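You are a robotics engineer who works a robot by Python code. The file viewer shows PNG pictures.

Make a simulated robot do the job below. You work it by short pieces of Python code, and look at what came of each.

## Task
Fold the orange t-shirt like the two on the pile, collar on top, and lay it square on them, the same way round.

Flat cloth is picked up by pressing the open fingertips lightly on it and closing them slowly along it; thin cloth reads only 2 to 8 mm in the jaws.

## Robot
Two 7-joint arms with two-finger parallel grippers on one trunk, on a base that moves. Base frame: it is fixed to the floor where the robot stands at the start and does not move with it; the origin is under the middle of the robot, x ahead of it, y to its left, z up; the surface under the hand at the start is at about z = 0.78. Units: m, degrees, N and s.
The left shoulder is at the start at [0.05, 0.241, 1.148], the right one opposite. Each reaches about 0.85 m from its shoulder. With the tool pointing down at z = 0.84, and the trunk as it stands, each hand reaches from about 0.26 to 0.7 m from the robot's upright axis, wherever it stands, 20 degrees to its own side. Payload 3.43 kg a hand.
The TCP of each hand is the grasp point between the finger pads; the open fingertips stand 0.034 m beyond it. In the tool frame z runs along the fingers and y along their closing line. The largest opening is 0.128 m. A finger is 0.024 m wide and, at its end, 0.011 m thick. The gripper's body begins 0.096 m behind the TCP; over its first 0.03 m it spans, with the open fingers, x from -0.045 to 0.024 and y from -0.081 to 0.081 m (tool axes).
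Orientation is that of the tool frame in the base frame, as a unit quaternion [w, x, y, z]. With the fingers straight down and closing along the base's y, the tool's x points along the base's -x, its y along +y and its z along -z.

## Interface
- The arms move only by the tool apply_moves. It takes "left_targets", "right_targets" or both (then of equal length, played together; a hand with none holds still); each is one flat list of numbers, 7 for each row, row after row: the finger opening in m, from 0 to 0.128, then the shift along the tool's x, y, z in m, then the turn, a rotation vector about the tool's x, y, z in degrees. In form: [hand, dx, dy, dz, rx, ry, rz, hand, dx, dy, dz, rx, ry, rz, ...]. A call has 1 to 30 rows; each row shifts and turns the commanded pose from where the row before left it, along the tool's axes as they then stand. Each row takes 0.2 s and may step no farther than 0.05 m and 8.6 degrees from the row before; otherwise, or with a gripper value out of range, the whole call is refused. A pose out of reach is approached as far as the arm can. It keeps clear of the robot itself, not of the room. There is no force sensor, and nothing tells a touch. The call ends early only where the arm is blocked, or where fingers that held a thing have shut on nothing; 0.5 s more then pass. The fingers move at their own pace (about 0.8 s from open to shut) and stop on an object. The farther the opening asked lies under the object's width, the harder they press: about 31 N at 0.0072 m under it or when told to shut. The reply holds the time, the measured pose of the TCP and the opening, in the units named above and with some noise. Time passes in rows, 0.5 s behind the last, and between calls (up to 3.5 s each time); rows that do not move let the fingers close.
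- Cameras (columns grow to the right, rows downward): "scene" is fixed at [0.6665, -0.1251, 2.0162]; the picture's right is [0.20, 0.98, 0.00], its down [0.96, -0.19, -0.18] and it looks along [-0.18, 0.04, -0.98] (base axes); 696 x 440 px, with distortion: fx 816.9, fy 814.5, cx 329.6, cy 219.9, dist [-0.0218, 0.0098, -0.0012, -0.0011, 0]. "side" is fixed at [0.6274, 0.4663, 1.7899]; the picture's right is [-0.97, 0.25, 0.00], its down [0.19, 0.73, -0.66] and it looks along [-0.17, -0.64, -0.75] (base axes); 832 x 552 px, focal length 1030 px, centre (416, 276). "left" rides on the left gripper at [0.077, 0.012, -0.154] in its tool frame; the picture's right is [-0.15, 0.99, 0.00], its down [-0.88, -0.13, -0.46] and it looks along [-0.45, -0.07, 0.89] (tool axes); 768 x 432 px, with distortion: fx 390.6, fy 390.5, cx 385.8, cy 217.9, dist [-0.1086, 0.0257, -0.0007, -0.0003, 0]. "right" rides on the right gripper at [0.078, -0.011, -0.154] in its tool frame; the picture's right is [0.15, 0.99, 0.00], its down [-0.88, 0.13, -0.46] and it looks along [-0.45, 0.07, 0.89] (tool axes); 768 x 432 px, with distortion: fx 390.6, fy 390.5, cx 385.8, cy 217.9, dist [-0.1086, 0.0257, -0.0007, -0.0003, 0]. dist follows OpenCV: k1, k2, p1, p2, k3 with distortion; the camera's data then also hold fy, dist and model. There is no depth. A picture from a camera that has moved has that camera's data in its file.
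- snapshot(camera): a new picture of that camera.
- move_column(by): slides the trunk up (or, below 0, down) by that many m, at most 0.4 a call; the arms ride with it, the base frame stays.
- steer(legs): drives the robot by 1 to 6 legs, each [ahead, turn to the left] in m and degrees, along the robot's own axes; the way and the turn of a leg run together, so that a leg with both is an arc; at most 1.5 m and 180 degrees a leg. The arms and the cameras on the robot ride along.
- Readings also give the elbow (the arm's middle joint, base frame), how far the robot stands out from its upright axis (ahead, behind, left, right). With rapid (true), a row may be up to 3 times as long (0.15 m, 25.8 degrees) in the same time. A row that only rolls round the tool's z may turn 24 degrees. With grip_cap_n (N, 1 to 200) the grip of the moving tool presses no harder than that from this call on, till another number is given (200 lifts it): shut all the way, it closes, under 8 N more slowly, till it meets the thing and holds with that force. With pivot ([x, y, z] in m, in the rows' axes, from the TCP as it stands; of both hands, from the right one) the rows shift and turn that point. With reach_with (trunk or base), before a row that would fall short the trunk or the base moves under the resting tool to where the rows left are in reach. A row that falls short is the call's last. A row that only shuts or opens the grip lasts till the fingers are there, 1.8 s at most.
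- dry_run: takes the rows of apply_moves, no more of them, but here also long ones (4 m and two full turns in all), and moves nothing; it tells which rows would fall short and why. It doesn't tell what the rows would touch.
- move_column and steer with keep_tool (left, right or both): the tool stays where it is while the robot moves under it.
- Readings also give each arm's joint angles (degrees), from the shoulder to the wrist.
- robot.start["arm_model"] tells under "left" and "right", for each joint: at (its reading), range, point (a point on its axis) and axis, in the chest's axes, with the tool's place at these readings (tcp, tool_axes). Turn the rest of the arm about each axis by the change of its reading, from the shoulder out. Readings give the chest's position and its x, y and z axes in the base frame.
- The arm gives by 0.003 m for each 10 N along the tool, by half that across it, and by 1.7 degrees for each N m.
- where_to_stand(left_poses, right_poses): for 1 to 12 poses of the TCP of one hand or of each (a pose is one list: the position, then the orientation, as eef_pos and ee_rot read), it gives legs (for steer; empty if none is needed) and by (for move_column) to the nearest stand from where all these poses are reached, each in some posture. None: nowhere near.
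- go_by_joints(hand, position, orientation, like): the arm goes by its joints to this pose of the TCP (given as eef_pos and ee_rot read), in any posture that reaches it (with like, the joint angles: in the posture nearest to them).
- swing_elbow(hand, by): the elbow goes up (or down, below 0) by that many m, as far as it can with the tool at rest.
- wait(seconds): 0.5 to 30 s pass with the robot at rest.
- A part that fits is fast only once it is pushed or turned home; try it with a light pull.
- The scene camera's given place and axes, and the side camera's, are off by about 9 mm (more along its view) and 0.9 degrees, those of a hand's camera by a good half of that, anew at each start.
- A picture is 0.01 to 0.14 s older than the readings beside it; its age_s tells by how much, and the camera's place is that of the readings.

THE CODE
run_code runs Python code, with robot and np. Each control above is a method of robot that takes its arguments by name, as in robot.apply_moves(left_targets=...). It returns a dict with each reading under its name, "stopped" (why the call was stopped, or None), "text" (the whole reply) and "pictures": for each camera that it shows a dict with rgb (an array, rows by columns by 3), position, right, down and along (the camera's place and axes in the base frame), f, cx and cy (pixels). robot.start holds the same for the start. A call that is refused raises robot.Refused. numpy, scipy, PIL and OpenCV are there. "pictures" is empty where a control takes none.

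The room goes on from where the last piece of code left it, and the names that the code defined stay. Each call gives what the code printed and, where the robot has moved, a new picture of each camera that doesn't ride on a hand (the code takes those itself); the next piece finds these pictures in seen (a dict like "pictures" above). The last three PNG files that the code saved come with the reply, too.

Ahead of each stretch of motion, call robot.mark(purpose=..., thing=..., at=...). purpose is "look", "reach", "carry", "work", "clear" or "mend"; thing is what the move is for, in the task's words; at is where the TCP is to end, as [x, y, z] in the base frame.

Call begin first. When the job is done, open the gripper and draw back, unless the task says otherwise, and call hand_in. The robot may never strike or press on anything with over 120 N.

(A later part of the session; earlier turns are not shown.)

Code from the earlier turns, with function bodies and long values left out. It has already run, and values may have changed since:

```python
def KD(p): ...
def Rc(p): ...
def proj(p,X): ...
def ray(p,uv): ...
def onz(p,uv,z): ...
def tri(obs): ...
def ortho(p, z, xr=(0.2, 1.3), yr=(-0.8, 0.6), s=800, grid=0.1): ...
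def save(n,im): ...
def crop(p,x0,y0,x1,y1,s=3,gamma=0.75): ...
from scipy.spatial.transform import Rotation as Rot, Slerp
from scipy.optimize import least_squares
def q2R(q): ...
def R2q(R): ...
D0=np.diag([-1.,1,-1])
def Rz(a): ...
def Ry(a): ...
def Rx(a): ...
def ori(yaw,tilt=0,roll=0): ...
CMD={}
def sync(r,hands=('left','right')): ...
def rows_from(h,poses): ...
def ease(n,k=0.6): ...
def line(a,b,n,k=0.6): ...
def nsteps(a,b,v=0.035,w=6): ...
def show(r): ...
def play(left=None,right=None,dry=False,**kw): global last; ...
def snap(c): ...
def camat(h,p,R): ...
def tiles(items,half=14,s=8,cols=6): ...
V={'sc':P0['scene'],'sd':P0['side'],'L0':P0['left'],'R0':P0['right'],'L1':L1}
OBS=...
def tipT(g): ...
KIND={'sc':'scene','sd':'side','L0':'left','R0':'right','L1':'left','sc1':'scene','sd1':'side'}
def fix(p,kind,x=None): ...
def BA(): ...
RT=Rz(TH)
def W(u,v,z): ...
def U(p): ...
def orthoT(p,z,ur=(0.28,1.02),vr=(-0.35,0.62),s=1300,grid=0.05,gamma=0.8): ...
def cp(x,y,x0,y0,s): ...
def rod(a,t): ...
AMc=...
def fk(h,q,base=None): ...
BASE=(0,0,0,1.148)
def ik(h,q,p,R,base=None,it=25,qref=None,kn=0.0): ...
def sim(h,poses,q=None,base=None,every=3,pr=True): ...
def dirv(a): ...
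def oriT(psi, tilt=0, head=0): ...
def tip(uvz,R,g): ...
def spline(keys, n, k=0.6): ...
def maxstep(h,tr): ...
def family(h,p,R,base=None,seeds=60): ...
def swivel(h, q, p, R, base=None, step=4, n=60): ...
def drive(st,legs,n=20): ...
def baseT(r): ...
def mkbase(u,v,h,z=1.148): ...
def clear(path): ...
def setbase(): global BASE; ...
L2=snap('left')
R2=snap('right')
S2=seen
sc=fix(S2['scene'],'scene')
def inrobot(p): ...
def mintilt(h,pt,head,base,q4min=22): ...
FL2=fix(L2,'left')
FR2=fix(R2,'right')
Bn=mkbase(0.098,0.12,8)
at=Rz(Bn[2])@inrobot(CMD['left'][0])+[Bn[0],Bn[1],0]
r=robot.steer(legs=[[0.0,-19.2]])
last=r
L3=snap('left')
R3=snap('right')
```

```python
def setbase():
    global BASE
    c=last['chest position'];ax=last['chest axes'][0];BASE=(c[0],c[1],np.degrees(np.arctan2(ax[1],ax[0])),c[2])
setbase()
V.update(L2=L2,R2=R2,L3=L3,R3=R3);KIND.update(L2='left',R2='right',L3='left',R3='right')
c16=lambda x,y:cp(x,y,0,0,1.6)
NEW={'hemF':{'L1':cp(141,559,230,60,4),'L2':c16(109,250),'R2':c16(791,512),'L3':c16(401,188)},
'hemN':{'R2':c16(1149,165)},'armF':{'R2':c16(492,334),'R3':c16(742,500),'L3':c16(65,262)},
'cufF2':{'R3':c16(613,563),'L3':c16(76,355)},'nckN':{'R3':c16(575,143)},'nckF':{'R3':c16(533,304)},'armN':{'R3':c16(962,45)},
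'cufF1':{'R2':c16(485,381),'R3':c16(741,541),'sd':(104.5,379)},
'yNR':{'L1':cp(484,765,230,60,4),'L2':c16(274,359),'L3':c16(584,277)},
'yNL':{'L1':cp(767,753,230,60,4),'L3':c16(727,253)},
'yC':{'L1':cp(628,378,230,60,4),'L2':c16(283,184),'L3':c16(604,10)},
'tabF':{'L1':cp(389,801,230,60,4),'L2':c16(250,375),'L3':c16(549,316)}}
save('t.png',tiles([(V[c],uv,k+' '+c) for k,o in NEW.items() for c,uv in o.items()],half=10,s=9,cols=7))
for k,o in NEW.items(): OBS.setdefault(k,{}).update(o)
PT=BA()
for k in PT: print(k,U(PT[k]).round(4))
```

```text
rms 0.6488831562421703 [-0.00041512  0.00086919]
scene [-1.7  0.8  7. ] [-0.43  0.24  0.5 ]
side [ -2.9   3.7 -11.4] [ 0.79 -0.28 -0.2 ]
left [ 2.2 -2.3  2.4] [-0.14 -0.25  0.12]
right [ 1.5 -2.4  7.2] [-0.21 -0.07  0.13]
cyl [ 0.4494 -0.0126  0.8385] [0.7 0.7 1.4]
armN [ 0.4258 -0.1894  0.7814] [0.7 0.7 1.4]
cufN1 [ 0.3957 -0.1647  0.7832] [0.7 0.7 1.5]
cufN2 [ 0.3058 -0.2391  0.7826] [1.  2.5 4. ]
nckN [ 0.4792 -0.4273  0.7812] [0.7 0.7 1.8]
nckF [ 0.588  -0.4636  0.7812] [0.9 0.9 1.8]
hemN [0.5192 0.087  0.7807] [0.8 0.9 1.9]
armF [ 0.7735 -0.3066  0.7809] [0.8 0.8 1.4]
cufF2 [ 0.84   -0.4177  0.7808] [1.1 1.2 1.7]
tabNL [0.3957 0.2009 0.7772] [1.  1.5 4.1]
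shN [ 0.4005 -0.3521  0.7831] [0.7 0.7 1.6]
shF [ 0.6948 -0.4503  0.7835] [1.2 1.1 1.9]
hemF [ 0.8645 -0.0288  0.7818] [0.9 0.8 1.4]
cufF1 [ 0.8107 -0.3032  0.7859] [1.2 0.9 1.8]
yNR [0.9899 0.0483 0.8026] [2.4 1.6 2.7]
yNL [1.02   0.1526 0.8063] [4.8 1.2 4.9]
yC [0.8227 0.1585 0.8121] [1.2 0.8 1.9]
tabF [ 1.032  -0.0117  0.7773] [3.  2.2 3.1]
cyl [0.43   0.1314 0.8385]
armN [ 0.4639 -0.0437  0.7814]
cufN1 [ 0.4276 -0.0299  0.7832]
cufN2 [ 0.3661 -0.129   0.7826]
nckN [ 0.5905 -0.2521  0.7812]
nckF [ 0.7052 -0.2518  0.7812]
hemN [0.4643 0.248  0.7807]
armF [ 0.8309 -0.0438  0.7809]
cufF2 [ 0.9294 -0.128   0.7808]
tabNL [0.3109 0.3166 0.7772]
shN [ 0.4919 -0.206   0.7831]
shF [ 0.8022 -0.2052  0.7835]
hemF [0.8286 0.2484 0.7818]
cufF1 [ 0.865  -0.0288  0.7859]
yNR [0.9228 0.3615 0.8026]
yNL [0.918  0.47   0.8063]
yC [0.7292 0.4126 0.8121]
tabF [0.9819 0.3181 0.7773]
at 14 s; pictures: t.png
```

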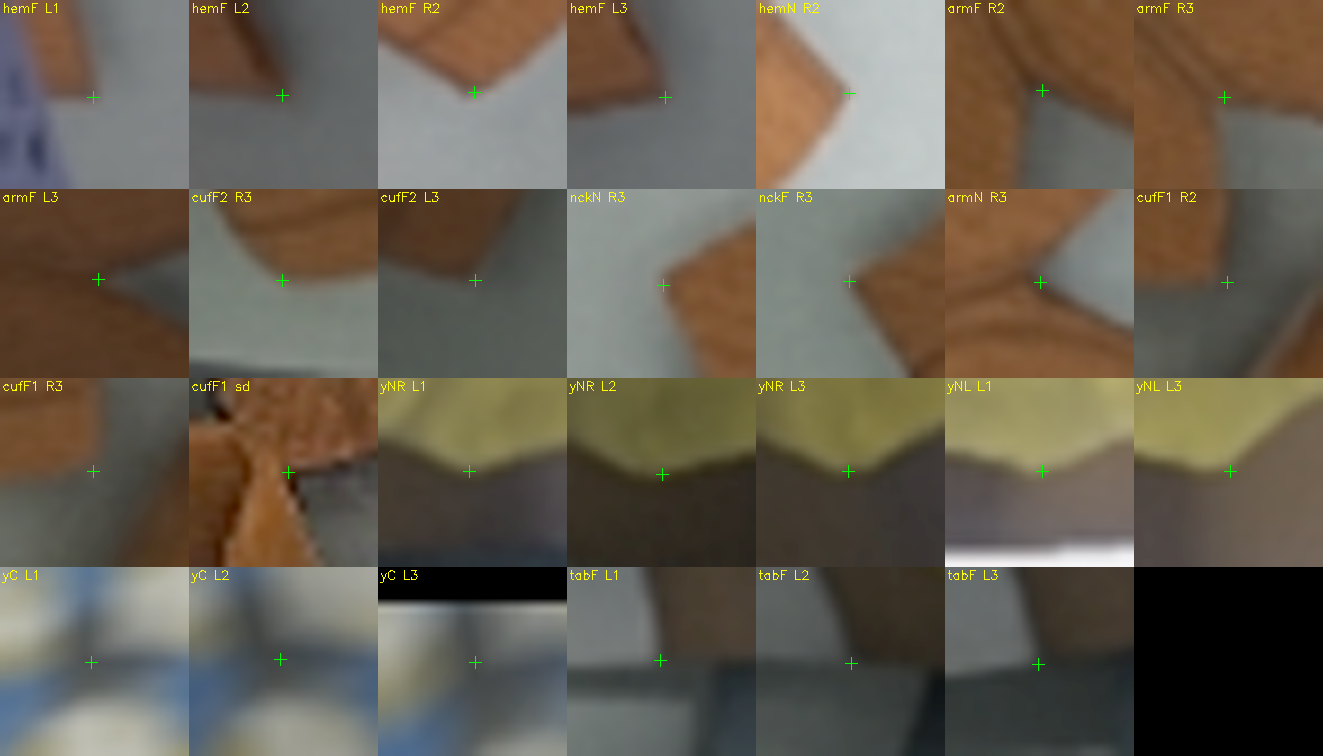

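```python
def low(uvz,R,g):
    # pose whose lowest fingertip corner (mid between the fingers) is at uvz
    sx=-np.sign(R[2,0])*min(1,abs(R[2,0])/0.1)
    return (RT@np.array(uvz,float)-0.034*R[:,2]-sx*0.0115*R[:,0],R,g)
G0=0.044
cLf=np.array([0.8295,0.2484,0]);cRf=np.array([0.930,-0.128,0])
PoL=cLf+0.015*dirv(225);dL=dirv(235);PiL=PoL+G0*dL
PoR=cRf+0.023*dirv(211.5)+0.009*dirv(121.5);dR=dirv(110);PiR=PoR+G0*dR
RLf=oriT(145,33,-35);RRf=oriT(20,34,20)
print(PoL,PiL,PoR,PiR)
for h,Po,Pi,R,q0 in (('left',PoL,PiL,RLf,[80,10,-92,40,-88,55,-15]),('right',PoR,PiR,RRf,[78,25,-85,30,-80,50,150])):
    for pt in ((Po+Pi)/2+[0,0,0.815],(Po+Pi)/2+[0,0,0.778],Pi+[0,0,0.778]):
        ps=low(pt,R,G0);q,e,PP=ik(h,q0,ps[0],ps[1],it=80);print(h,q.round(0),round(e,4),U(PP[3]).round(2))
hovL=low((PoL+PiL)/2+[0,0,0.815],RLf,G0);hovR=low((PoR+PiR)/2+[0,0,0.815],RRf,G0)
qR=np.array(last['right_joint angles'])
q1,e,_=ik('right',[78,25,-60,30,-60,50,150],hovR[0],hovR[1],it=80);print(q1.round(0),e)
for s in np.linspace(0,1,11):
    p,R,PP,_=fk('right',qR+(q1-qR)*s);print(U(p).round(2),(R[:,2]@RT).round(2),'elb',U(PP[3]).round(2))
tr=line(CMD['right'],hovR,14);o=sim('right',tr,every=2)
```

```text
[0.8188934 0.2377934 0.       ] [0.79365604 0.20175071 0.        ] [ 0.90568679 -0.13234371  0.        ] [ 0.8906379  -0.09099723  0.        ]
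left [ 80.   3. -90.  35. -88.  49. -13.] 0.0 [0.42 0.41 1.09]
left [ 76.  -0. -89.  29. -87.  46. -18.] 0.0 [0.41 0.39 1.07]
left [ 77.   2. -92.  37. -91.  45. -10.] 0.0 [0.41 0.4  1.08]
right [ 80.  29. -89.  33. -85.  46. 169.] 0.0 [ 0.47 -0.2   1.1 ]
right [ 76.  25. -88.  26. -83.  44. 164.] 0.0 [ 0.47 -0.18  1.08]
right [  83.   26. -116.   34.  -63.   36.  170.] 0.0 [ 0.48 -0.19  1.11]
[  84.   29. -104.   33.  -72.   43.  168.] 3.229495146598439e-07
[ 0.6  -0.22  1.04] [ 0.  0. -1.] elb [0.46 0.02 1.16]
[ 0.57 -0.31  1.14] [-0.13 -0.48 -0.87] elb [ 0.47 -0.    1.16]
[ 0.52 -0.34  1.29] [-0.34 -0.8  -0.49] elb [ 0.48 -0.02  1.16]
[ 0.47 -0.29  1.43] [-0.57 -0.82  0.01] elb [ 0.48 -0.04  1.16]
[ 0.45 -0.16  1.53] [-0.72 -0.52  0.46] elb [ 0.49 -0.06  1.15]
[0.48 0.01 1.55] [-0.73  0.02  0.68] elb [ 0.49 -0.08  1.15]
[0.56 0.17 1.47] [-0.55  0.58  0.6 ] elb [ 0.49 -0.11  1.14]
[0.66 0.25 1.31] [-0.24  0.94  0.24] elb [ 0.49 -0.13  1.14]
[0.77 0.22 1.12] [ 0.1   0.97 -0.23] elb [ 0.49 -0.15  1.13]
[0.85 0.08 0.95] [ 0.37  0.67 -0.64] elb [ 0.48 -0.18  1.12]
[ 0.89 -0.11  0.85] [ 0.53  0.19 -0.83] elb [ 0.47 -0.2   1.11]
r 1 tcp [ 0.625 -0.214  1.022] q [ 89. -20.  69.  90.  94. 110. 110.] elb [0.46 0.02 1.15] wr [ 0.61 -0.22  1.26] 
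r 3 tcp [ 0.666 -0.198  0.995] q [ 87. -21.  72.  86. 101. 105. 115.] elb [0.46 0.02 1.14] wr [ 0.64 -0.21  1.23] 
r 5 tcp [ 0.717 -0.179  0.962] q [ 85. -20.  75.  80. 110.  97. 119.] elb [0.46 0.02 1.13] wr [ 0.66 -0.2   1.19] 
r 7 tcp [ 0.772 -0.159  0.926] q [ 83. -18.  78.  71. 117.  87. 122.] elb [0.47 0.01 1.11] wr [ 0.69 -0.18  1.15] 
r 9 tcp [ 0.824 -0.139  0.892] q [ 80. -14.  80.  59. 124.  77. 124.] elb [ 0.47 -0.01  1.1 ] wr [ 0.72 -0.17  1.1 ] 
r 11 tcp [ 0.864 -0.124  0.866] q [ 78.  -9.  81.  46. 127.  67. 127.] elb [ 0.48 -0.04  1.09] wr [ 0.75 -0.16  1.07] 
r 13 tcp [ 0.889 -0.115  0.85 ] q [ 77.  -3.  82.  33. 129.  59. 130.] elb [ 0.48 -0.07  1.08] wr [ 0.77 -0.16  1.05]
at 14 s; pictures: none, as the robot has not moved
```

```python
UF=0.747
def smooth(t): return t*t*(3-2*t)
def fold_path(Pi,uf,ps0,ps1,tl0,hd0,tl1,hd1,n=22,z0=0.779,z1=0.792,k=0.92,Pend=None,lift=0.012):
    r=Pi[0]-uf;out=[]
    Pend=np.array([uf-r,Pi[1],0]) if Pend is None else np.array(Pend)
    t0=tl0*dirv(hd0);t1=tl1*dirv(hd1)
    for s in ease(n,0.5):
        th=np.pi*s;f=(1-np.cos(th))/2
        p=Pi+(Pend-Pi)*f; p=np.array([p[0],p[1],z0+(z1-z0)*s+(k*abs(r))*np.sin(th)])
        a=0.5*s+0.5*smooth(s);tv=t0+(t1-t0)*a
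        R=oriT(ps0+(ps1-ps0)*a,np.linalg.norm(tv),np.degrees(np.arctan2(tv[1],tv[0])))
        out.append(low(p,R,0.0))
    return out
fR=fold_path(PiR,UF,20,155,34,20,5,120,n=24);fL=fold_path(PiL,UF,145,40,33,-35,14,-16,n=24)
sw=swivel('right',o[-1][0],hovR[0],hovR[1],step=12)
for qq,PP in sw: print(qq.round(0),U(PP[3]).round(3))
qb=min(sw,key=lambda s:s[1][3][2])[0]
o2=sim('right',fR,q=qb,every=2)
o3=sim('left',fL,q=np.array([77,2,-92,37,-91,45,-10.]),every=3)
```

```text
[ 69.   1.  47.  33. 159.  65. 139.] [ 0.473 -0.088  1.047]
[ 71.  -1.  56.  33. 151.  64. 137.] [ 0.475 -0.081  1.055]
[ 73.  -2.  64.  33. 144.  63. 134.] [ 0.477 -0.076  1.064]
[ 75.  -3.  73.  33. 136.  61. 132.] [ 0.479 -0.072  1.073]
[ 80.  -4.  90.  33. 121.  57. 128.] [ 0.483 -0.068  1.093]
[ 82.  -3.  99.  33. 114.  55. 127.] [ 0.485 -0.069  1.104]
[ 85.  -3. 107.  33. 106.  53. 126.] [ 0.486 -0.071  1.114]
[ 87.  -2. 116.  33.  98.  50. 125.] [ 0.488 -0.074  1.123]
[ 89.  -1. 124.  33.  90.  48. 125.] [ 0.489 -0.079  1.132]
[ 91.   1. 132.  33.  82.  45. 125.] [ 0.49  -0.085  1.14 ]
[ 93.   2. 140.  33.  73.  43. 126.] [ 0.49  -0.092  1.146]
r 1 tcp [ 0.88  -0.093  0.835] q [ 66.  -2.  46.  37. 158.  66. 137.] elb [ 0.47 -0.07  1.03] wr [ 0.76 -0.14  1.03] 
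r 3 tcp [ 0.873 -0.092  0.863] q [ 67.  -4.  44.  42. 158.  73. 131.] elb [ 0.47 -0.06  1.04] wr [ 0.76 -0.14  1.06] 
r 5 tcp [ 0.856 -0.09   0.894] q [ 67.  -6.  41.  49. 157.  82. 123.] elb [ 0.47 -0.05  1.04] wr [ 0.75 -0.13  1.1 ] 
r 7 tcp [ 0.827 -0.088  0.923] q [ 66.  -8.  37.  58. 157.  93. 110.] elb [ 0.46 -0.04  1.04] wr [ 0.73 -0.13  1.14] 
r 9 tcp [ 0.786 -0.086  0.944] q [ 64.  -9.  32.  68. 157. 105.  95.] elb [ 0.46 -0.03  1.03] wr [ 0.71 -0.12  1.16] 
r 11 tcp [ 0.739 -0.084  0.952] q [ 66. -19.  43.  78. 140. 110.  67.] elb [0.44 0.01 1.04] wr [ 0.68 -0.12  1.18] 
r 12 tcp [ 0.714 -0.084  0.951] q [ 67. -19.  45.  76. 137. 110.  56.] elb [0.45 0.01 1.05] wr [ 0.68 -0.12  1.17] ERR 0.023
r 13 tcp [ 0.692 -0.087  0.946] q [ 69. -19.  49.  75. 133. 110.  45.] elb [0.45 0.01 1.05] wr [ 0.69 -0.13  1.17] ERR 0.042
r 14 tcp [ 0.672 -0.09   0.937] q [ 70. -19.  54.  74. 128. 110.  34.] elb [0.45 0.01 1.06] wr [ 0.69 -0.14  1.16] ERR 0.060
r 15 tcp [ 0.654 -0.091  0.927] q [ 71. -19.  57.  74. 125. 110.  24.] elb [0.45 0.01 1.06] wr [ 0.69 -0.15  1.15] ERR 0.074
r 16 tcp [ 0.639 -0.092  0.914] q [ 70. -19.  59.  74. 123. 110.  15.] elb [0.45 0.01 1.06] wr [ 0.69 -0.16  1.13] ERR 0.085
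r 17 tcp [ 0.626 -0.091  0.9  ] q [ 68. -19.  59.  74. 123. 110.   8.] elb [0.45 0.01 1.05] wr [ 0.69 -0.16  1.12] ERR 0.091
r 18 tcp [ 0.616 -0.091  0.886] q [ 65. -19.  58.  75. 124. 110.   3.] elb [0.44 0.01 1.03] wr [ 0.68 -0.16  1.1 ] ERR 0.093
r 19 tcp [ 0.608 -0.091  0.872] q [ 61. -19.  55.  76. 127. 110.  -0.] elb [0.43 0.01 1.01] wr [ 0.68 -0.15  1.08] ERR 0.090
r 20 tcp [ 0.603 -0.09   0.859] q [ 56. -19.  50.  78. 132. 110.  -1.] elb [0.42 0.01 0.99] wr [ 0.67 -0.14  1.06] ERR 0.082
r 21 tcp [ 0.6   -0.09   0.846] q [ 50. -19.  45.  80. 137. 110.  -2.] elb [0.4  0.01 0.97] wr [ 0.66 -0.13  1.04] ERR 0.077
r 22 tcp [ 0.598 -0.09   0.836] q [ 46. -19.  41.  83. 140. 110.  -2.] elb [0.39 0.01 0.95] wr [ 0.65 -0.12  1.03] ERR 0.077
r 23 tcp [ 0.597 -0.09   0.826] q [ 44. -19.  39.  84. 142. 110.  -3.] elb [0.38 0.01 0.94] wr [ 0.64 -0.12  1.02] ERR 0.074
l 2 tcp [0.785 0.206 0.826] q [ 78.   2. -92.  39. -91.  47. -13.] elb [0.41 0.4  1.08] wr [0.68 0.28 1.03] 
l 5 tcp [0.777 0.203 0.842] q [ 81.   3. -94.  42. -92.  50. -20.] elb [0.42 0.41 1.1 ] wr [0.68 0.27 1.05] 
l 8 tcp [0.76  0.2   0.856] q [ 84.   5. -95.  48. -93.  54. -30.] elb [0.42 0.42 1.11] wr [0.67 0.26 1.07] 
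l 11 tcp [0.735 0.197 0.862] q [ 86.   6. -98.  55. -94.  59. -45.] elb [0.42 0.42 1.12] wr [0.65 0.24 1.08] 
l 14 tcp [0.713 0.202 0.858] q [  87.    7. -100.   60.  -94.   62.  -61.] elb [0.42 0.43 1.13] wr [0.64 0.24 1.08] 
l 17 tcp [0.704 0.211 0.847] q [  87.    7. -101.   60.  -94.   64.  -77.] elb [0.42 0.43 1.13] wr [0.64 0.24 1.07] 
l 20 tcp [0.701 0.213 0.836] q [  87.    5. -102.   57.  -93.   65.  -89.] elb [0.42 0.42 1.13] wr [0.64 0.23 1.06] 
l 23 tcp [0.701 0.211 0.827] q [  86.    4. -102.   55.  -93.   65.  -95.] elb [0.42 0.41 1.12] wr [0.65 0.23 1.06]
at 14 s; pictures: none, as the robot has not moved
```

```python
def jpath(h,qa,qb,n=15):
    out=[fk(h,qa+(qb-qa)*s) for s in np.linspace(0,1,n)]
    Pt=np.array([U(o[0]) for o in out]);tips=np.array([U(o[0]+0.034*o[1][:,2]) for o in out]);el=np.array([U(o[2][3]) for o in out])
    d=Pt[-1]-Pt[0];t=np.clip((Pt-Pt[0])@d/(d@d),0,1);dev=np.linalg.norm(Pt-Pt[0]-t[:,None]*d,axis=1).max()
    return dev,np.linalg.norm(np.diff(Pt,axis=0),axis=1).sum(),tips,el,out
res=[]
for tB,zB,uB in ((45,0.93,0.87),(55,0.97,0.88),(40,0.9,0.87)):
    B=tip([uB,-0.10,zB],oriT(20,tB,20),0.06)
    qB,e,_=ik('right',[80,29,-89,40,95,-46,-11],B[0],B[1],it=80)
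    for uA,vA,zA in ((0.85,-0.2,1.05),(0.88,-0.15,1.05),(0.88,-0.2,1.0),(0.85,-0.15,1.0),(0.85,-0.22,1.1)):
        for tA,hA in ((60,0),(70,-15),(80,-15),(60,-20),(50,0)):
            A=tip([uA,vA,zA],oriT(hA+10,tA,hA),0.08)
            oo=sim('right',line(CMD['right'],A,8),pr=False)
            if max(x[1] for x in oo)>1e-3: continue
            dev,ln,tips,el,_=jpath('right',oo[-1][0],qB)
            res.append((round(dev,3),round(ln,2),tB,(uA,vA,zA),tA,hA,tips[:,0].max().round(2),tips[:,1].min().round(2),tips[:,2].min().round(2),oo[-1][0].round(0).tolist(),qB.round(0).tolist()))
res.sort(key=lambda x:x[0])
for x in res[:14]: print(x)
```

```text
(np.float64(0.452), np.float64(1.18), 40, (0.88, -0.15, 1.05), 80, -15, np.float64(0.89), np.float64(-0.15), np.float64(0.9), [44.0, -20.0, 28.0, 94.0, 154.0, 43.0, 158.0], [88.0, 46.0, -95.0, 67.0, 83.0, -45.0, 13.0])
(np.float64(0.459), np.float64(1.14), 55, (0.88, -0.15, 1.05), 80, -15, np.float64(0.89), np.float64(-0.15), np.float64(0.97), [44.0, -20.0, 28.0, 94.0, 154.0, 43.0, 158.0], [89.0, 54.0, -93.0, 79.0, 71.0, -33.0, 23.0])
(np.float64(0.461), np.float64(1.18), 45, (0.88, -0.15, 1.05), 80, -15, np.float64(0.89), np.float64(-0.15), np.float64(0.93), [44.0, -20.0, 28.0, 94.0, 154.0, 43.0, 158.0], [89.0, 50.0, -94.0, 73.0, 79.0, -42.0, 17.0])
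(np.float64(0.461), np.float64(1.24), 40, (0.88, -0.15, 1.05), 70, -15, np.float64(0.89), np.float64(-0.16), np.float64(0.9), [52.0, -21.0, 30.0, 91.0, 149.0, 57.0, 157.0], [88.0, 46.0, -95.0, 67.0, 83.0, -45.0, 13.0])
(np.float64(0.461), np.float64(1.26), 40, (0.88, -0.15, 1.05), 60, -20, np.float64(0.89), np.float64(-0.17), np.float64(0.9), [60.0, -20.0, 31.0, 83.0, 137.0, 67.0, 166.0], [88.0, 46.0, -95.0, 67.0, 83.0, -45.0, 13.0])
(np.float64(0.473), np.float64(1.24), 45, (0.88, -0.15, 1.05), 70, -15, np.float64(0.89), np.float64(-0.16), np.float64(0.93), [52.0, -21.0, 30.0, 91.0, 149.0, 57.0, 157.0], [89.0, 50.0, -94.0, 73.0, 79.0, -42.0, 17.0])
(np.float64(0.473), np.float64(1.21), 40, (0.85, -0.15, 1.0), 70, -15, np.float64(0.88), np.float64(-0.15), np.float64(0.9), [41.0, -21.0, 27.0, 98.0, 153.0, 55.0, 159.0], [88.0, 46.0, -95.0, 67.0, 83.0, -45.0, 13.0])
(np.float64(0.475), np.float64(1.21), 55, (0.88, -0.15, 1.05), 70, -15, np.float64(0.89), np.float64(-0.17), np.float64(0.97), [52.0, -21.0, 30.0, 91.0, 149.0, 57.0, 157.0], [89.0, 54.0, -93.0, 79.0, 71.0, -33.0, 23.0])
(np.float64(0.476), np.float64(1.27), 45, (0.88, -0.15, 1.05), 60, -20, np.float64(0.89), np.float64(-0.18), np.float64(0.93), [60.0, -20.0, 31.0, 83.0, 137.0, 67.0, 166.0], [89.0, 50.0, -94.0, 73.0, 79.0, -42.0, 17.0])
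(np.float64(0.477), np.float64(1.24), 40, (0.85, -0.15, 1.0), 60, -20, np.float64(0.88), np.float64(-0.16), np.float64(0.9), [49.0, -20.0, 27.0, 92.0, 142.0, 67.0, 166.0], [88.0, 46.0, -95.0, 67.0, 83.0, -45.0, 13.0])
(np.float64(0.483), np.float64(1.21), 45, (0.85, -0.15, 1.0), 70, -15, np.float64(0.87), np.float64(-0.15), np.float64(0.93), [41.0, -21.0, 27.0, 98.0, 153.0, 55.0, 159.0], [89.0, 50.0, -94.0, 73.0, 79.0, -42.0, 17.0])
(np.float64(0.483), np.float64(1.25), 55, (0.88, -0.15, 1.05), 60, -20, np.float64(0.89), np.float64(-0.19), np.float64(0.97), [60.0, -20.0, 31.0, 83.0, 137.0, 67.0, 166.0], [89.0, 54.0, -93.0, 79.0, 71.0, -33.0, 23.0])
(np.float64(0.483), np.float64(1.17), 55, (0.85, -0.15, 1.0), 70, -15, np.float64(0.88), np.float64(-0.15), np.float64(0.97), [41.0, -21.0, 27.0, 98.0, 153.0, 55.0, 159.0], [89.0, 54.0, -93.0, 79.0, 71.0, -33.0, 23.0])
(np.float64(0.489), np.float64(1.24), 45, (0.85, -0.15, 1.0), 60, -20, np.float64(0.88), np.float64(-0.16), np.float64(0.93), [49.0, -20.0, 27.0, 92.0, 142.0, 67.0, 166.0], [89.0, 50.0, -94.0, 73.0, 79.0, -42.0, 17.0])
at 14 s; pictures: none, as the robot has not moved
```

```python
def ikq3(h,q0,p,R,q3,base=None):
    rg=AMc[h][5]
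    def f(x):
        q=np.r_[x[:2],q3,x[2:]];p0,R0,_,_=fk(h,q,base);return np.r_[p-p0,0.3*Rot.from_matrix(R@R0.T).as_rotvec()]
    idx=[0,1,3,4,5,6];x0=np.clip(np.array(q0,float)[idx],rg[idx,0]+3,rg[idx,1]-3)
    o=least_squares(f,x0,bounds=(rg[idx,0]+2,rg[idx,1]-2));return np.r_[o.x[:2],q3,o.x[2:]],np.linalg.norm(o.fun)
for q3 in (0,-15,-30,-45):
    qb,e=ikq3('right',[62,10,0,33,20,-65,-20],hovR[0],hovR[1],q3);oo=sim('right',fR,q=qb,pr=False)
    print(q3,qb.round(0),round(e,4),'maxerr',round(max(x[1] for x in oo),4),[x[0].round(0).tolist() for x in oo[11::6]],U(oo[-1][2][3]).round(2))
As=[]
for uA,vA,zA in ((0.85,-0.2,1.0),(0.86,-0.2,0.95),(0.82,-0.22,1.0),(0.82,-0.22,1.05),(0.86,-0.16,1.0),(0.86,-0.16,1.05),(0.8,-0.24,1.1)):
    for tA,hA in ((45,-20),(55,-25),(65,-20),(55,0),(40,0),(75,-20)):
        A=tip([uA,vA,zA],oriT(10,tA,hA),0.06)
        oo=sim('right',line(CMD['right'],A,8),pr=False)
        if max(x[1] for x in oo)<1e-3: As.append(((uA,vA,zA),tA,hA,oo[-1][0]))
res=[]
for tB,zB,uB in ((45,0.92,0.89),(55,0.97,0.89),(40,0.89,0.89),(55,0.90,0.9)):
  for q3 in (0,-20,-40):
    B=tip([uB,-0.11,zB],oriT(20,tB,20),0.06)
    qB,e=ikq3('right',[62,10,0,33,20,-65,-20],B[0],B[1],q3)
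    if e>1e-4: continue
    for a in As:
        dev,ln,tips,el,_=jpath('right',a[3],qB,11)
        res.append((round(float(dev),3),round(float(ln),2),(tB,zB,uB,q3),a[:3],float(tips[:,0].max().round(2)),float(tips[:,1].min().round(2)),float(tips[:,2].min().round(2)),a[3].round(0).tolist(),qB.round(0).tolist()))
res.sort(key=lambda x:x[0])
for x in res[:12]: print(x)
```

```text
0 [ 63.  13.   0.  33.  20. -66. -25.] 0.0 maxerr 0.0 [[58.0, 26.0, -20.0, 78.0, 41.0, -110.0, -63.0], [50.0, 42.0, -34.0, 97.0, 64.0, -111.0, -92.0], [43.0, 43.0, -39.0, 96.0, 64.0, -105.0, -112.0]] [ 0.38 -0.29  0.99]
-15 [ 64.  18. -15.  33.  33. -64. -21.] 0.0 maxerr 0.0 [[59.0, 29.0, -26.0, 78.0, 47.0, -107.0, -61.0], [49.0, 41.0, -32.0, 97.0, 63.0, -112.0, -93.0], [43.0, 43.0, -38.0, 96.0, 63.0, -106.0, -113.0]] [ 0.38 -0.29  0.98]
-30 [ 65.  21. -30.  33.  45. -61. -17.] 0.0 maxerr 0.0 [[64.0, 36.0, -39.0, 78.0, 58.0, -100.0, -55.0], [55.0, 47.0, -43.0, 97.0, 70.0, -106.0, -90.0], [49.0, 48.0, -48.0, 96.0, 69.0, -100.0, -110.0]] [ 0.38 -0.3   1.01]
-45 [ 68.  25. -45.  33.  58. -58. -14.] 0.0 maxerr 0.0 [[71.0, 42.0, -53.0, 78.0, 68.0, -93.0, -52.0], [64.0, 52.0, -57.0, 97.0, 77.0, -98.0, -88.0], [58.0, 52.0, -62.0, 96.0, 76.0, -93.0, -107.0]] [ 0.39 -0.32  1.05]
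(0.182, 0.62, (55, 0.9, 0.9, 0), ((0.86, -0.16, 1.05), 75, -20), 0.92, -0.22, 0.9, [44.0, -19.0, 23.0, 96.0, 145.0, 53.0, 148.0], [44.0, 20.0, 0.0, 69.0, 33.0, -62.0, -20.0])
(0.197, 0.59, (55, 0.9, 0.9, 0), ((0.86, -0.16, 1.0), 75, -20), 0.92, -0.2, 0.9, [38.0, -19.0, 23.0, 94.0, 146.0, 47.0, 150.0], [44.0, 20.0, 0.0, 69.0, 33.0, -62.0, -20.0])
(0.202, 0.69, (55, 0.9, 0.9, 0), ((0.86, -0.16, 1.05), 65, -20), 0.93, -0.25, 0.9, [52.0, -19.0, 26.0, 92.0, 142.0, 65.0, 145.0], [44.0, 20.0, 0.0, 69.0, 33.0, -62.0, -20.0])
(0.211, 0.78, (55, 0.9, 0.9, 0), ((0.8, -0.24, 1.1), 75, -20), 0.92, -0.32, 0.9, [50.0, -20.0, 35.0, 111.0, 156.0, 65.0, 125.0], [44.0, 20.0, 0.0, 69.0, 33.0, -62.0, -20.0])
(0.212, 0.68, (55, 0.9, 0.9, -20), ((0.86, -0.16, 1.05), 75, -20), 0.91, -0.2, 0.9, [44.0, -19.0, 23.0, 96.0, 145.0, 53.0, 148.0], [46.0, 32.0, -20.0, 69.0, 46.0, -53.0, -8.0])
(0.215, 0.64, (55, 0.9, 0.9, 0), ((0.85, -0.2, 1.0), 75, -20), 0.92, -0.25, 0.9, [39.0, -19.0, 30.0, 98.0, 153.0, 47.0, 140.0], [44.0, 20.0, 0.0, 69.0, 33.0, -62.0, -20.0])
(0.216, 0.71, (55, 0.9, 0.9, 0), ((0.82, -0.22, 1.05), 75, -20), 0.92, -0.29, 0.9, [43.0, -20.0, 32.0, 107.0, 156.0, 57.0, 131.0], [44.0, 20.0, 0.0, 69.0, 33.0, -62.0, -20.0])
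(0.216, 0.73, (55, 0.9, 0.9, 0), ((0.86, -0.16, 1.05), 55, -25), 0.94, -0.27, 0.9, [62.0, -20.0, 30.0, 83.0, 132.0, 74.0, 145.0], [44.0, 20.0, 0.0, 69.0, 33.0, -62.0, -20.0])
(0.217, 0.66, (55, 0.9, 0.9, 0), ((0.86, -0.16, 1.0), 65, -20), 0.93, -0.24, 0.9, [46.0, -19.0, 26.0, 92.0, 144.0, 60.0, 147.0], [44.0, 20.0, 0.0, 69.0, 33.0, -62.0, -20.0])
(0.219, 0.71, (40, 0.89, 0.89, 0), ((0.86, -0.16, 1.05), 75, -20), 0.94, -0.2, 0.89, [44.0, -19.0, 23.0, 96.0, 145.0, 53.0, 148.0], [55.0, 16.0, 0.0, 58.0, 24.0, -76.0, -20.0])
(0.223, 0.85, (55, 0.9, 0.9, 0), ((0.8, -0.24, 1.1), 65, -20), 0.93, -0.35, 0.9, [60.0, -20.0, 39.0, 106.0, 146.0, 76.0, 124.0], [44.0, 20.0, 0.0, 69.0, 33.0, -62.0, -20.0])
(0.225, 0.7, (45, 0.92, 0.89, 0), ((0.86, -0.16, 1.05), 75, -20), 0.92, -0.21, 0.92, [44.0, -19.0, 23.0, 96.0, 145.0, 53.0, 148.0], [53.0, 18.0, 0.0, 65.0, 27.0, -76.0, -18.0])
at 14 s; pictures: none, as the robot has not moved
```

```python
res=[];As=[]
for uA,vA,zA in ((0.8,-0.16,1.05),(0.8,-0.16,1.12),(0.82,-0.14,1.1),(0.82,-0.18,1.08),(0.84,-0.15,1.08),(0.8,-0.2,1.12),(0.78,-0.18,1.1)):
    for tA,hA in ((70,-20),(80,-20),(90,-20),(70,-35),(80,-35),(90,-5)):
        A=tip([uA,vA,zA],oriT(hA+25,tA,hA),0.06)
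        oo=sim('right',line(CMD['right'],A,10),pr=False)
        if max(x[1] for x in oo)<1e-3: As.append(((uA,vA,zA),tA,hA,oo[-1][0],U(oo[-1][2][3]).round(2).tolist()))
print(len(As))
for tB,zB,uB,hB in ((60,0.97,0.84,20),(70,1.0,0.84,20),(70,0.95,0.84,20),(60,0.92,0.86,20),(80,1.0,0.84,20),(65,0.95,0.82,35)):
  for q3 in (0,-20,-35):
    B=tip([uB,-0.10,zB],oriT(hB,tB,hB),0.06)
    qB,e=ikq3('right',[62,10,0,33,20,-65,-20],B[0],B[1],q3)
    if e>1e-4: continue
    for a in As:
        dev,ln,tips,el,_=jpath('right',a[3],qB,11)
        res.append((round(float(dev),3),round(float(ln),2),(tB,zB,uB,hB,q3),a[:3],float(tips[:,0].max().round(2)),float(tips[:,1].min().round(2)),float(el[:,2].min().round(2)),a[3].round(0).tolist(),qB.round(0).tolist()))
res.sort(key=lambda x:x[0]+0.3*x[1])
for x in res[:14]: print(x)
```

```text
4
(0.168, 0.59, (80, 1.0, 0.84, 20, 0), ((0.8, -0.2, 1.12), 70, -35), 0.84, -0.28, 0.9, [53.0, -19.0, 18.0, 101.0, 127.0, 73.0, 161.0], [24.0, 28.0, 0.0, 98.0, 42.0, -42.0, -10.0])
(0.171, 0.61, (80, 1.0, 0.84, 20, 0), ((0.8, -0.2, 1.12), 80, -20), 0.84, -0.29, 0.9, [45.0, -20.0, 25.0, 113.0, 153.0, 61.0, 139.0], [24.0, 28.0, 0.0, 98.0, 42.0, -42.0, -10.0])
(0.167, 0.64, (70, 0.95, 0.84, 20, 0), ((0.8, -0.2, 1.12), 70, -35), 0.85, -0.28, 0.9, [53.0, -19.0, 18.0, 101.0, 127.0, 73.0, 161.0], [26.0, 26.0, 0.0, 95.0, 39.0, -51.0, -10.0])
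(0.17, 0.63, (65, 0.95, 0.82, 35, 0), ((0.8, -0.2, 1.12), 70, -35), 0.85, -0.27, 0.92, [53.0, -19.0, 18.0, 101.0, 127.0, 73.0, 161.0], [30.0, 34.0, 0.0, 88.0, 63.0, -60.0, -29.0])
(0.169, 0.66, (70, 0.95, 0.84, 20, 0), ((0.8, -0.2, 1.12), 80, -20), 0.84, -0.29, 0.9, [45.0, -20.0, 25.0, 113.0, 153.0, 61.0, 139.0], [26.0, 26.0, 0.0, 95.0, 39.0, -51.0, -10.0])
(0.176, 0.66, (65, 0.95, 0.82, 35, 0), ((0.8, -0.2, 1.12), 80, -20), 0.83, -0.28, 0.91, [45.0, -20.0, 25.0, 113.0, 153.0, 61.0, 139.0], [30.0, 34.0, 0.0, 88.0, 63.0, -60.0, -29.0])
(0.201, 0.63, (80, 1.0, 0.84, 20, 0), ((0.82, -0.18, 1.08), 70, -20), 0.84, -0.3, 0.9, [48.0, -20.0, 25.0, 105.0, 146.0, 67.0, 143.0], [24.0, 28.0, 0.0, 98.0, 42.0, -42.0, -10.0])
(0.181, 0.7, (60, 0.92, 0.86, 20, 0), ((0.8, -0.2, 1.12), 70, -35), 0.88, -0.26, 0.92, [53.0, -19.0, 18.0, 101.0, 127.0, 73.0, 161.0], [34.0, 22.0, 0.0, 86.0, 35.0, -61.0, -14.0])
(0.18, 0.71, (60, 0.92, 0.86, 20, 0), ((0.8, -0.2, 1.12), 80, -20), 0.87, -0.28, 0.92, [45.0, -20.0, 25.0, 113.0, 153.0, 61.0, 139.0], [34.0, 22.0, 0.0, 86.0, 35.0, -61.0, -14.0])
(0.194, 0.68, (65, 0.95, 0.82, 35, -20), ((0.8, -0.2, 1.12), 70, -35), 0.84, -0.26, 0.94, [53.0, -19.0, 18.0, 101.0, 127.0, 73.0, 161.0], [34.0, 50.0, -20.0, 88.0, 75.0, -44.0, -21.0])
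(0.196, 0.68, (70, 0.95, 0.84, 20, 0), ((0.82, -0.18, 1.08), 70, -20), 0.85, -0.29, 0.9, [48.0, -20.0, 25.0, 105.0, 146.0, 67.0, 143.0], [26.0, 26.0, 0.0, 95.0, 39.0, -51.0, -10.0])
(0.202, 0.67, (65, 0.95, 0.82, 35, 0), ((0.82, -0.18, 1.08), 70, -20), 0.84, -0.28, 0.92, [48.0, -20.0, 25.0, 105.0, 146.0, 67.0, 143.0], [30.0, 34.0, 0.0, 88.0, 63.0, -60.0, -29.0])
(0.197, 0.69, (80, 1.0, 0.84, 20, 0), ((0.8, -0.2, 1.12), 70, -20), 0.84, -0.33, 0.9, [54.0, -21.0, 28.0, 109.0, 146.0, 74.0, 137.0], [24.0, 28.0, 0.0, 98.0, 42.0, -42.0, -10.0])
(0.205, 0.67, (70, 1.0, 0.84, 20, 0), ((0.8, -0.2, 1.12), 70, -35), 0.85, -0.28, 0.92, [53.0, -19.0, 18.0, 101.0, 127.0, 73.0, 161.0], [31.0, 28.0, 0.0, 98.0, 38.0, -58.0, -7.0])
at 14 s; pictures: none, as the robot has not moved
```

```python
def lineT(a,b,pa,pb,n,k=0.6):
    # a,b: fingertip uvz + opening ; pa,pb: (psi,tilt,head)
    out=[]
    ta=pa[1]*dirv(pa[2]);tb=pb[1]*dirv(pb[2])
    for s in ease(n,k):
        tv=ta+(tb-ta)*s;R=oriT(pa[0]+(pb[0]-pa[0])*s,np.linalg.norm(tv),np.degrees(np.arctan2(tv[1],tv[0])))
        x=np.array(a)+(np.array(b)-np.array(a))*s;out.append(tip(x[:3],R,x[3]))
    return out
def state(h):
    p,R,g=CMD[h];z=R[:,2]@RT;t=np.degrees(np.arccos(np.clip(-z[2],-1,1)));hd=np.degrees(np.arctan2(z[1],z[0]))
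    Rt=Rot.from_rotvec(np.cross(dirv(hd),[0,0,1])*np.radians(t)).as_matrix();M=Rt.T@RT.T@R@D0
    return np.r_[U(p+0.034*R[:,2]),g],(np.degrees(np.arctan2(M[1,0],M[0,0])),t,hd)
print(state('left'),state('right'))
a,pa=state('left');trL=lineT(a,[0.795,0.24,0.90,0.06],pa,(95,32,-28),17,0.4)
A=tip([0.80,-0.2,1.12],oriT(0,70,-35),0.06);trR=line(CMD['right'],A,17)
print(maxstep('left',trL),maxstep('right',trR))
oL=sim('left',trL,every=6);oR=sim('right',trR,every=4)
r=play(left=trL,right=trR,dry=True)
```

```text
(array([0.74613123, 0.40270516, 1.0178368 , 0.128     ]), (np.float64(-1.936611596020482), np.float64(21.82410975030692), np.float64(-2.3251540449315353))) (array([ 0.5999597 , -0.22298408,  1.0043    ,  0.128     ]), (np.float64(8.159276722775529), np.float64(8.537736462515939e-07), np.float64(0.0)))
(np.float64(0.015), np.float64(7.3)) (np.float64(0.016), np.float64(5.6))
l 5 tcp [0.748 0.353 1.011] q [  99.   23.  -91.   61.  -91.   72. -119.] elb [0.39 0.51 1.19] wr [0.65 0.38 1.23] 
l 11 tcp [0.767 0.288 0.96 ] q [ 92.  17. -91.  59. -94.  63. -75.] elb [0.4  0.48 1.16] wr [0.66 0.33 1.17] 
l 16 tcp [0.779 0.248 0.929] q [ 88.  13. -90.  55. -95.  57. -50.] elb [0.41 0.46 1.14] wr [0.67 0.31 1.13] 
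r 3 tcp [ 0.63  -0.216  1.054] q [ 83. -21.  55.  96. 101. 113. 113.] elb [0.46 0.03 1.12] wr [ 0.59 -0.19  1.29] ERR 0.001
r 7 tcp [ 0.68  -0.204  1.081] q [ 70. -21.  36. 102. 119. 107. 126.] elb [0.45 0.03 1.06] wr [ 0.57 -0.14  1.28] 
r 11 tcp [ 0.733 -0.191  1.11 ] q [ 59. -20.  24. 104. 126.  90. 139.] elb [0.43 0.03 1.01] wr [ 0.58 -0.09  1.25] 
r 15 tcp [ 0.769 -0.183  1.129] q [ 54. -20.  19. 101. 126.  74. 149.] elb [0.41 0.02 0.99] wr [ 0.59 -0.06  1.22] 
r 16 tcp [ 0.774 -0.182  1.132] q [ 53. -20.  19. 101. 126.  72. 150.] elb [0.41 0.02 0.99] wr [ 0.59 -0.05  1.21] 
right hand would fall short: row 1, 2, 3, 4, 5, 6, 7, 8, 9, 10, 11, 12, 13, 14, 15, 16, 17 (row 1: the arm would meet the robot's body; short by 0.004 m and 2.0 degrees; another posture of the arm reaches the last pose; with reach_with the robot looks for a place from which the rows are in reach)
at 14 s; pictures: scene, side
```

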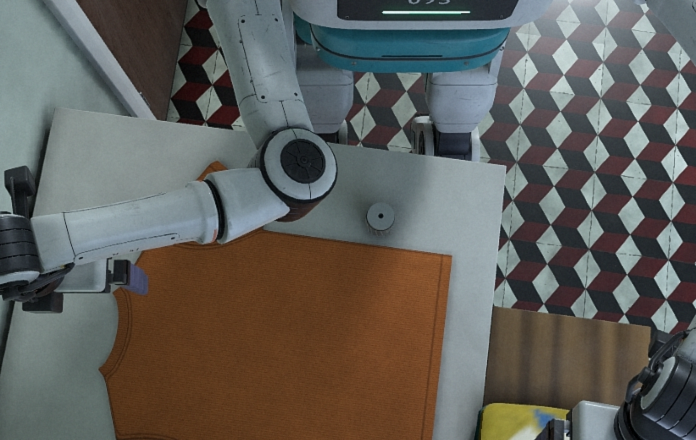

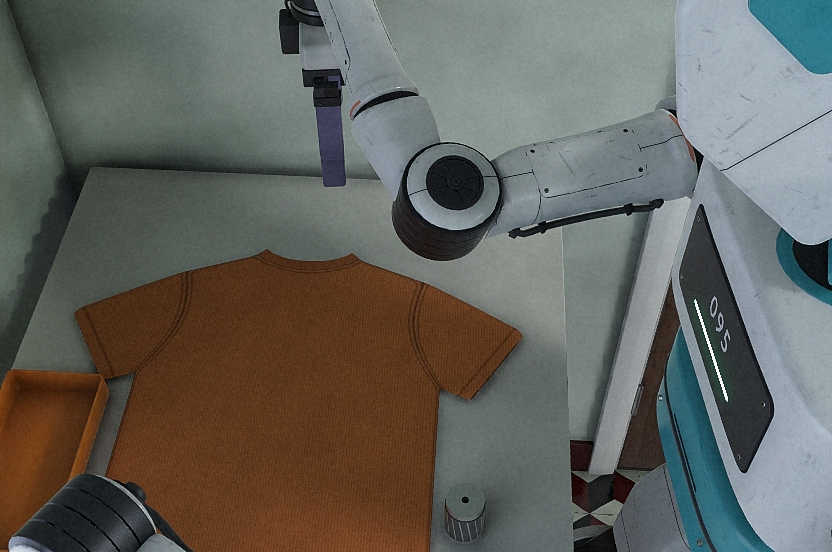

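```python
qR=np.array(last['right_joint angles'])
res=[]
for tB,zB,uB,vB,hB in ((60,0.97,0.84,-0.1,20),(70,1.0,0.84,-0.1,20),(70,0.95,0.84,-0.1,20),(80,1.05,0.84,-0.1,20),(90,1.15,0.84,-0.15,0),(80,1.1,0.84,-0.2,-10),(90,1.25,0.8,-0.1,10)):
  for q3 in (20,0,-20):
    B=tip([uB,vB,zB],oriT(hB,tB,hB),0.06)
    qB,e=ikq3('right',[62,10,0,33,20,-65,-20],B[0],B[1],q3)
    if e>1e-4: continue
    dev,ln,tips,el,_=jpath('right',qR,qB,11)
    res.append((round(float(dev),3),round(float(ln),2),(tB,zB,uB,vB,hB,q3),float(tips[:,0].max().round(2)),float(tips[:,1].min().round(2)),qB.round(0).tolist()))
res.sort(key=lambda x:x[0])
for x in res[:5]: print(x)
print()
# row-reachable A (elbow as it is), then wrist flip
res=[];As=[]
for w in ((0.66,-0.19,1.15),(0.68,-0.17,1.15),(0.66,-0.19,1.05),(0.70,-0.15,1.08),(0.70,-0.15,1.0),(0.67,-0.18,0.98)):
    for tA,hA in ((50,-30),(60,-30),(70,-30),(60,-10),(75,-10),(45,0)):
        RA=oriT(10,tA,hA);A=(RT@np.array(w)+0.236*RA[:,2],RA,0.06)
        oo=sim('right',line(CMD['right'],A,10),pr=False)
        if max(x[1] for x in oo)<1e-3 and min(x[0][1] for x in oo)>-19.7: As.append((w,tA,hA,oo[-1][0],U(A[0]).round(2).tolist()))
print(len(As))
for tB,zB,uB,hB in ((60,0.97,0.86,20),(70,1.0,0.86,20),(70,0.95,0.86,20),(60,0.90,0.88,20),(45,0.88,0.88,20),(55,0.88,0.9,10)):
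  for q3 in (30,15,0,-15):
    B=tip([uB,-0.11,zB],oriT(hB,tB,hB),0.06)
    qB,e=ikq3('right',[62,10,0,33,20,-65,-20],B[0],B[1],q3)
    if e>1e-4: continue
    for a in As:
        dev,ln,tips,el,_=jpath('right',a[3],qB,11)
        res.append((round(float(dev),3),round(float(ln),2),(tB,zB,uB,hB,q3),a[:3],a[4],float(tips[:,0].max().round(2)),float(tips[:,1].min().round(2)),a[3].round(0).tolist(),qB.round(0).tolist()))
res.sort(key=lambda x:x[0])
for x in res[:14]: print(x)
```

```text
(0.329, 1.02, (70, 0.95, 0.84, -0.1, 20, 20), 0.87, -0.5, [30.0, 5.0, 20.0, 95.0, 31.0, -64.0, -32.0])
(0.35, 0.94, (90, 1.15, 0.84, -0.15, 0, 20), 0.84, -0.49, [40.0, -3.0, 20.0, 108.0, 7.0, -57.0, -19.0])
(0.353, 1.0, (80, 1.05, 0.84, -0.1, 20, 20), 0.85, -0.51, [34.0, 6.0, 20.0, 100.0, 34.0, -64.0, -30.0])
(0.354, 1.04, (70, 1.0, 0.84, -0.1, 20, 20), 0.87, -0.5, [35.0, 5.0, 20.0, 98.0, 28.0, -71.0, -29.0])
(0.359, 0.97, (80, 1.1, 0.84, -0.2, -10, 20), 0.84, -0.49, [40.0, -2.0, 20.0, 106.0, -7.0, -63.0, -10.0])

0
at 14 s; pictures: none, as the robot has not moved
```

```python
def wline(a,b,n,k=0.6):
    aw=(a[0]-0.236*a[1][:,2],a[1],a[2]);bw=(b[0]-0.236*b[1][:,2],b[1],b[2])
    return [(p+0.236*R[:,2],R,g) for p,R,g in line(aw,bw,n,k)]
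res=[];As=[]
for w in ((0.66,-0.2,1.25),(0.66,-0.2,1.15),(0.68,-0.17,1.15),(0.66,-0.2,1.05),(0.70,-0.15,1.08),(0.70,-0.15,1.0),(0.68,-0.18,0.98),(0.72,-0.12,1.1),(0.72,-0.12,1.02)):
    for tA,hA in ((50,-30),(60,-30),(70,-30),(60,-10),(75,-10),(45,0)):
        RA=oriT(10,tA,hA);A=(RT@np.array(w)+0.236*RA[:,2],RA,0.06)
        oo=sim('right',wline(CMD['right'],A,10),pr=False)
        if max(x[1] for x in oo)<1e-3 and min(x[0][1] for x in oo)>-19.7: As.append((w,tA,hA,oo[-1][0],U(A[0]).round(2).tolist()))
print(len(As))
for tB,zB,uB,hB in ((60,0.97,0.86,20),(70,1.0,0.86,20),(70,0.95,0.86,20),(60,0.90,0.88,20),(45,0.88,0.88,20),(55,0.88,0.9,10)):
  for q3 in (45,30,15,0,-15):
    B=tip([uB,-0.11,zB],oriT(hB,tB,hB),0.06)
    qB,e=ikq3('right',[62,10,0,33,20,-65,-20],B[0],B[1],q3)
    if e>1e-4: continue
    for a in As:
        dev,ln,tips,el,_=jpath('right',a[3],qB,9)
        res.append((round(float(dev),3),round(float(ln),2),(tB,zB,uB,hB,q3),a[:3],a[4],float(tips[:,0].max().round(2)),float(tips[:,1].min().round(2)),a[3].round(0).tolist(),qB.round(0).tolist()))
res.sort(key=lambda x:x[0])
for x in res[:10]: print(x)
print()
for x in [x for x in res if x[2][4]<=0][:8]: print(x)
```

```text
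5
(0.103, 0.63, (60, 0.9, 0.88, 20, 45), ((0.66, -0.2, 1.25), 70, -30), [0.85, -0.31, 1.17], 0.93, -0.41, [83.0, -15.0, 59.0, 78.0, 129.0, 50.0, 117.0], [49.0, -10.0, 45.0, 78.0, 8.0, -71.0, -55.0])
(0.113, 0.63, (55, 0.88, 0.9, 10, 45), ((0.66, -0.2, 1.25), 70, -30), [0.85, -0.31, 1.17], 0.95, -0.4, [83.0, -15.0, 59.0, 78.0, 129.0, 50.0, 117.0], [52.0, -14.0, 45.0, 72.0, -7.0, -62.0, -44.0])
(0.115, 0.6, (70, 0.95, 0.86, 20, 45), ((0.66, -0.2, 1.25), 70, -30), [0.85, -0.31, 1.17], 0.89, -0.41, [83.0, -15.0, 59.0, 78.0, 129.0, 50.0, 117.0], [45.0, -13.0, 45.0, 89.0, 17.0, -72.0, -57.0])
(0.119, 0.67, (60, 0.9, 0.88, 20, 30), ((0.66, -0.2, 1.25), 70, -30), [0.85, -0.31, 1.17], 0.93, -0.41, [83.0, -15.0, 59.0, 78.0, 129.0, 50.0, 117.0], [42.0, -1.0, 30.0, 78.0, 18.0, -68.0, -43.0])
(0.123, 0.66, (55, 0.88, 0.9, 10, 45), ((0.66, -0.2, 1.25), 60, -30), [0.84, -0.3, 1.13], 0.95, -0.41, [84.0, -16.0, 61.0, 78.0, 123.0, 59.0, 119.0], [52.0, -14.0, 45.0, 72.0, -7.0, -62.0, -44.0])
(0.128, 0.66, (60, 0.9, 0.88, 20, 45), ((0.66, -0.2, 1.25), 60, -30), [0.84, -0.3, 1.13], 0.93, -0.42, [84.0, -16.0, 61.0, 78.0, 123.0, 59.0, 119.0], [49.0, -10.0, 45.0, 78.0, 8.0, -71.0, -55.0])
(0.13, 0.67, (55, 0.88, 0.9, 10, 45), ((0.66, -0.2, 1.25), 75, -10), [0.88, -0.24, 1.19], 0.95, -0.38, [88.0, -18.0, 68.0, 78.0, 148.0, 54.0, 110.0], [52.0, -14.0, 45.0, 72.0, -7.0, -62.0, -44.0])
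(0.131, 0.68, (55, 0.88, 0.9, 10, 30), ((0.66, -0.2, 1.25), 70, -30), [0.85, -0.31, 1.17], 0.95, -0.4, [83.0, -15.0, 59.0, 78.0, 129.0, 50.0, 117.0], [46.0, -6.0, 30.0, 72.0, 1.0, -63.0, -32.0])
(0.132, 0.64, (70, 0.95, 0.86, 20, 30), ((0.66, -0.2, 1.25), 70, -30), [0.85, -0.31, 1.17], 0.89, -0.42, [83.0, -15.0, 59.0, 78.0, 129.0, 50.0, 117.0], [37.0, -2.0, 30.0, 89.0, 26.0, -67.0, -44.0])
(0.138, 0.62, (70, 0.95, 0.86, 20, 45), ((0.66, -0.2, 1.25), 60, -30), [0.84, -0.3, 1.13], 0.9, -0.42, [84.0, -16.0, 61.0, 78.0, 123.0, 59.0, 119.0], [45.0, -13.0, 45.0, 89.0, 17.0, -72.0, -57.0])

(0.177, 0.81, (60, 0.9, 0.88, 20, 0), ((0.66, -0.2, 1.25), 70, -30), [0.85, -0.31, 1.17], 0.92, -0.43, [83.0, -15.0, 59.0, 78.0, 129.0, 50.0, 117.0], [36.0, 22.0, 0.0, 78.0, 37.0, -57.0, -18.0])
(0.18, 0.83, (55, 0.88, 0.9, 10, 0), ((0.66, -0.2, 1.25), 70, -30), [0.85, -0.31, 1.17], 0.94, -0.41, [83.0, -15.0, 59.0, 78.0, 129.0, 50.0, 117.0], [41.0, 15.0, 0.0, 72.0, 19.0, -59.0, -7.0])
(0.195, 0.8, (70, 0.95, 0.86, 20, 0), ((0.66, -0.2, 1.25), 70, -30), [0.85, -0.31, 1.17], 0.89, -0.45, [83.0, -15.0, 59.0, 78.0, 129.0, 50.0, 117.0], [29.0, 26.0, 0.0, 89.0, 41.0, -50.0, -14.0])
(0.197, 0.89, (55, 0.88, 0.9, 10, 0), ((0.66, -0.2, 1.25), 75, -10), [0.88, -0.24, 1.19], 0.94, -0.41, [88.0, -18.0, 68.0, 78.0, 148.0, 54.0, 110.0], [41.0, 15.0, 0.0, 72.0, 19.0, -59.0, -7.0])
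(0.206, 0.87, (55, 0.88, 0.9, 10, 0), ((0.66, -0.2, 1.25), 60, -30), [0.84, -0.3, 1.13], 0.94, -0.43, [84.0, -16.0, 61.0, 78.0, 123.0, 59.0, 119.0], [41.0, 15.0, 0.0, 72.0, 19.0, -59.0, -7.0])
(0.207, 0.85, (60, 0.9, 0.88, 20, 0), ((0.66, -0.2, 1.25), 60, -30), [0.84, -0.3, 1.13], 0.92, -0.45, [84.0, -16.0, 61.0, 78.0, 123.0, 59.0, 119.0], [36.0, 22.0, 0.0, 78.0, 37.0, -57.0, -18.0])
(0.212, 0.88, (45, 0.88, 0.88, 20, 0), ((0.66, -0.2, 1.25), 70, -30), [0.85, -0.31, 1.17], 0.94, -0.41, [83.0, -15.0, 59.0, 78.0, 129.0, 50.0, 117.0], [47.0, 18.0, 0.0, 67.0, 28.0, -72.0, -19.0])
(0.216, 0.95, (45, 0.88, 0.88, 20, 0), ((0.66, -0.2, 1.25), 75, -10), [0.88, -0.24, 1.19], 0.93, -0.41, [88.0, -18.0, 68.0, 78.0, 148.0, 54.0, 110.0], [47.0, 18.0, 0.0, 67.0, 28.0, -72.0, -19.0])
at 14 s; pictures: none, as the robot has not moved
```

```python
from scipy.optimize import minimize
rg=AMc['right'][5]
def legs_cost(x,pr=False):
    qA,qB=x[:7],x[7:];r=[]
    for a,b in ((qR,qA),(qA,qB)):
        dev,ln,tips,el,out=jpath('right',a,b,9)
        r+=[ln*0.5,20*max(0,dev-0.15),20*max(0,tips[:,0].max()-0.89),20*max(0,-0.29-tips[:,1].min()),20*max(0,0.92-tips[:,2].min()),20*max(0,0.92-el[:,2].min()),0.0008*np.linalg.norm(b-a)]
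        if pr: print(round(dev,3),round(ln,2));[print('  ',t.round(2),(o_[1][:,2]@RT).round(2),'elb',e.round(2)) for t,e,o_ in zip(tips,el,out)]
    p,R,_,_=fk('right',qB)
    r+=list(1.5*(p-hovR[0]))+list(0.4*Rot.from_matrix(R@hovR[1].T).as_rotvec())
    r+=[0.1*max(0,-8-qA[1]),0.1*max(0,qB[2]+3),0.1*max(0,qB[5]+35)]
    return np.array(r)
x0=np.r_[[53,-10,12,95,127,73,140],[34,22,-3,86,35,-61,-14.]]
o=least_squares(legs_cost,x0,bounds=(np.r_[rg[:,0],rg[:,0]]+8,np.r_[rg[:,1],rg[:,1]]-8),x_scale=30,max_nfev=150)
qA,qB=o.x[:7],o.x[7:];print(qA.round(0),qB.round(0),o.cost);_=legs_cost(o.x,True)
```

```text
[ 40.  -8. -26.  57.  79.  94.  57.] [ 36.  46. -24.  91.  49. -50.   7.] 0.07933188575226142
0.104 0.36
   [ 0.6  -0.22  1.  ] [ 0.  0. -1.] elb [0.46 0.02 1.16]
   [ 0.61 -0.26  1.02] [-0.04 -0.25 -0.97] elb [0.47 0.01 1.13]
   [ 0.62 -0.28  1.05] [-0.07 -0.5  -0.87] elb [0.46 0.01 1.1 ]
   [ 0.64 -0.29  1.07] [-0.08 -0.71 -0.7 ] elb [0.46 0.   1.07]
   [ 0.66 -0.28  1.1 ] [-0.06 -0.87 -0.5 ] elb [ 0.45 -0.    1.04]
   [ 0.69 -0.25  1.11] [ 0.01 -0.97 -0.26] elb [ 0.44 -0.01  1.01]
   [ 0.72 -0.21  1.1 ] [ 0.12 -0.99 -0.02] elb [ 0.42 -0.02  0.98]
   [ 0.74 -0.15  1.08] [ 0.26 -0.95  0.19] elb [ 0.4  -0.02  0.95]
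   [ 0.75 -0.09  1.04] [ 0.43 -0.83  0.36] elb [ 0.38 -0.03  0.93]
0.15 0.39
   [ 0.75 -0.09  1.04] [ 0.43 -0.83  0.36] elb [ 0.38 -0.03  0.93]
   [ 0.8  -0.08  1.08] [ 0.58 -0.63  0.51] elb [ 0.39 -0.07  0.92]
   [ 0.84 -0.06  1.12] [ 0.7  -0.37  0.61] elb [ 0.39 -0.1   0.92]
   [ 0.87 -0.04  1.13] [ 0.78 -0.09  0.61] elb [ 0.39 -0.14  0.92]
   [ 0.89 -0.01  1.12] [0.84 0.17 0.52] elb [ 0.39 -0.17  0.93]
   [0.89 0.   1.08] [0.87 0.37 0.32] elb [ 0.38 -0.21  0.93]
   [ 0.88 -0.01  1.03] [0.88 0.47 0.05] elb [ 0.38 -0.24  0.95]
   [ 0.87 -0.04  0.97] [ 0.86  0.45 -0.25] elb [ 0.37 -0.28  0.96]
   [ 0.83 -0.11  0.92] [ 0.79  0.31 -0.53] elb [ 0.35 -0.31  0.98]
at 14 s; pictures: none, as the robot has not moved
```

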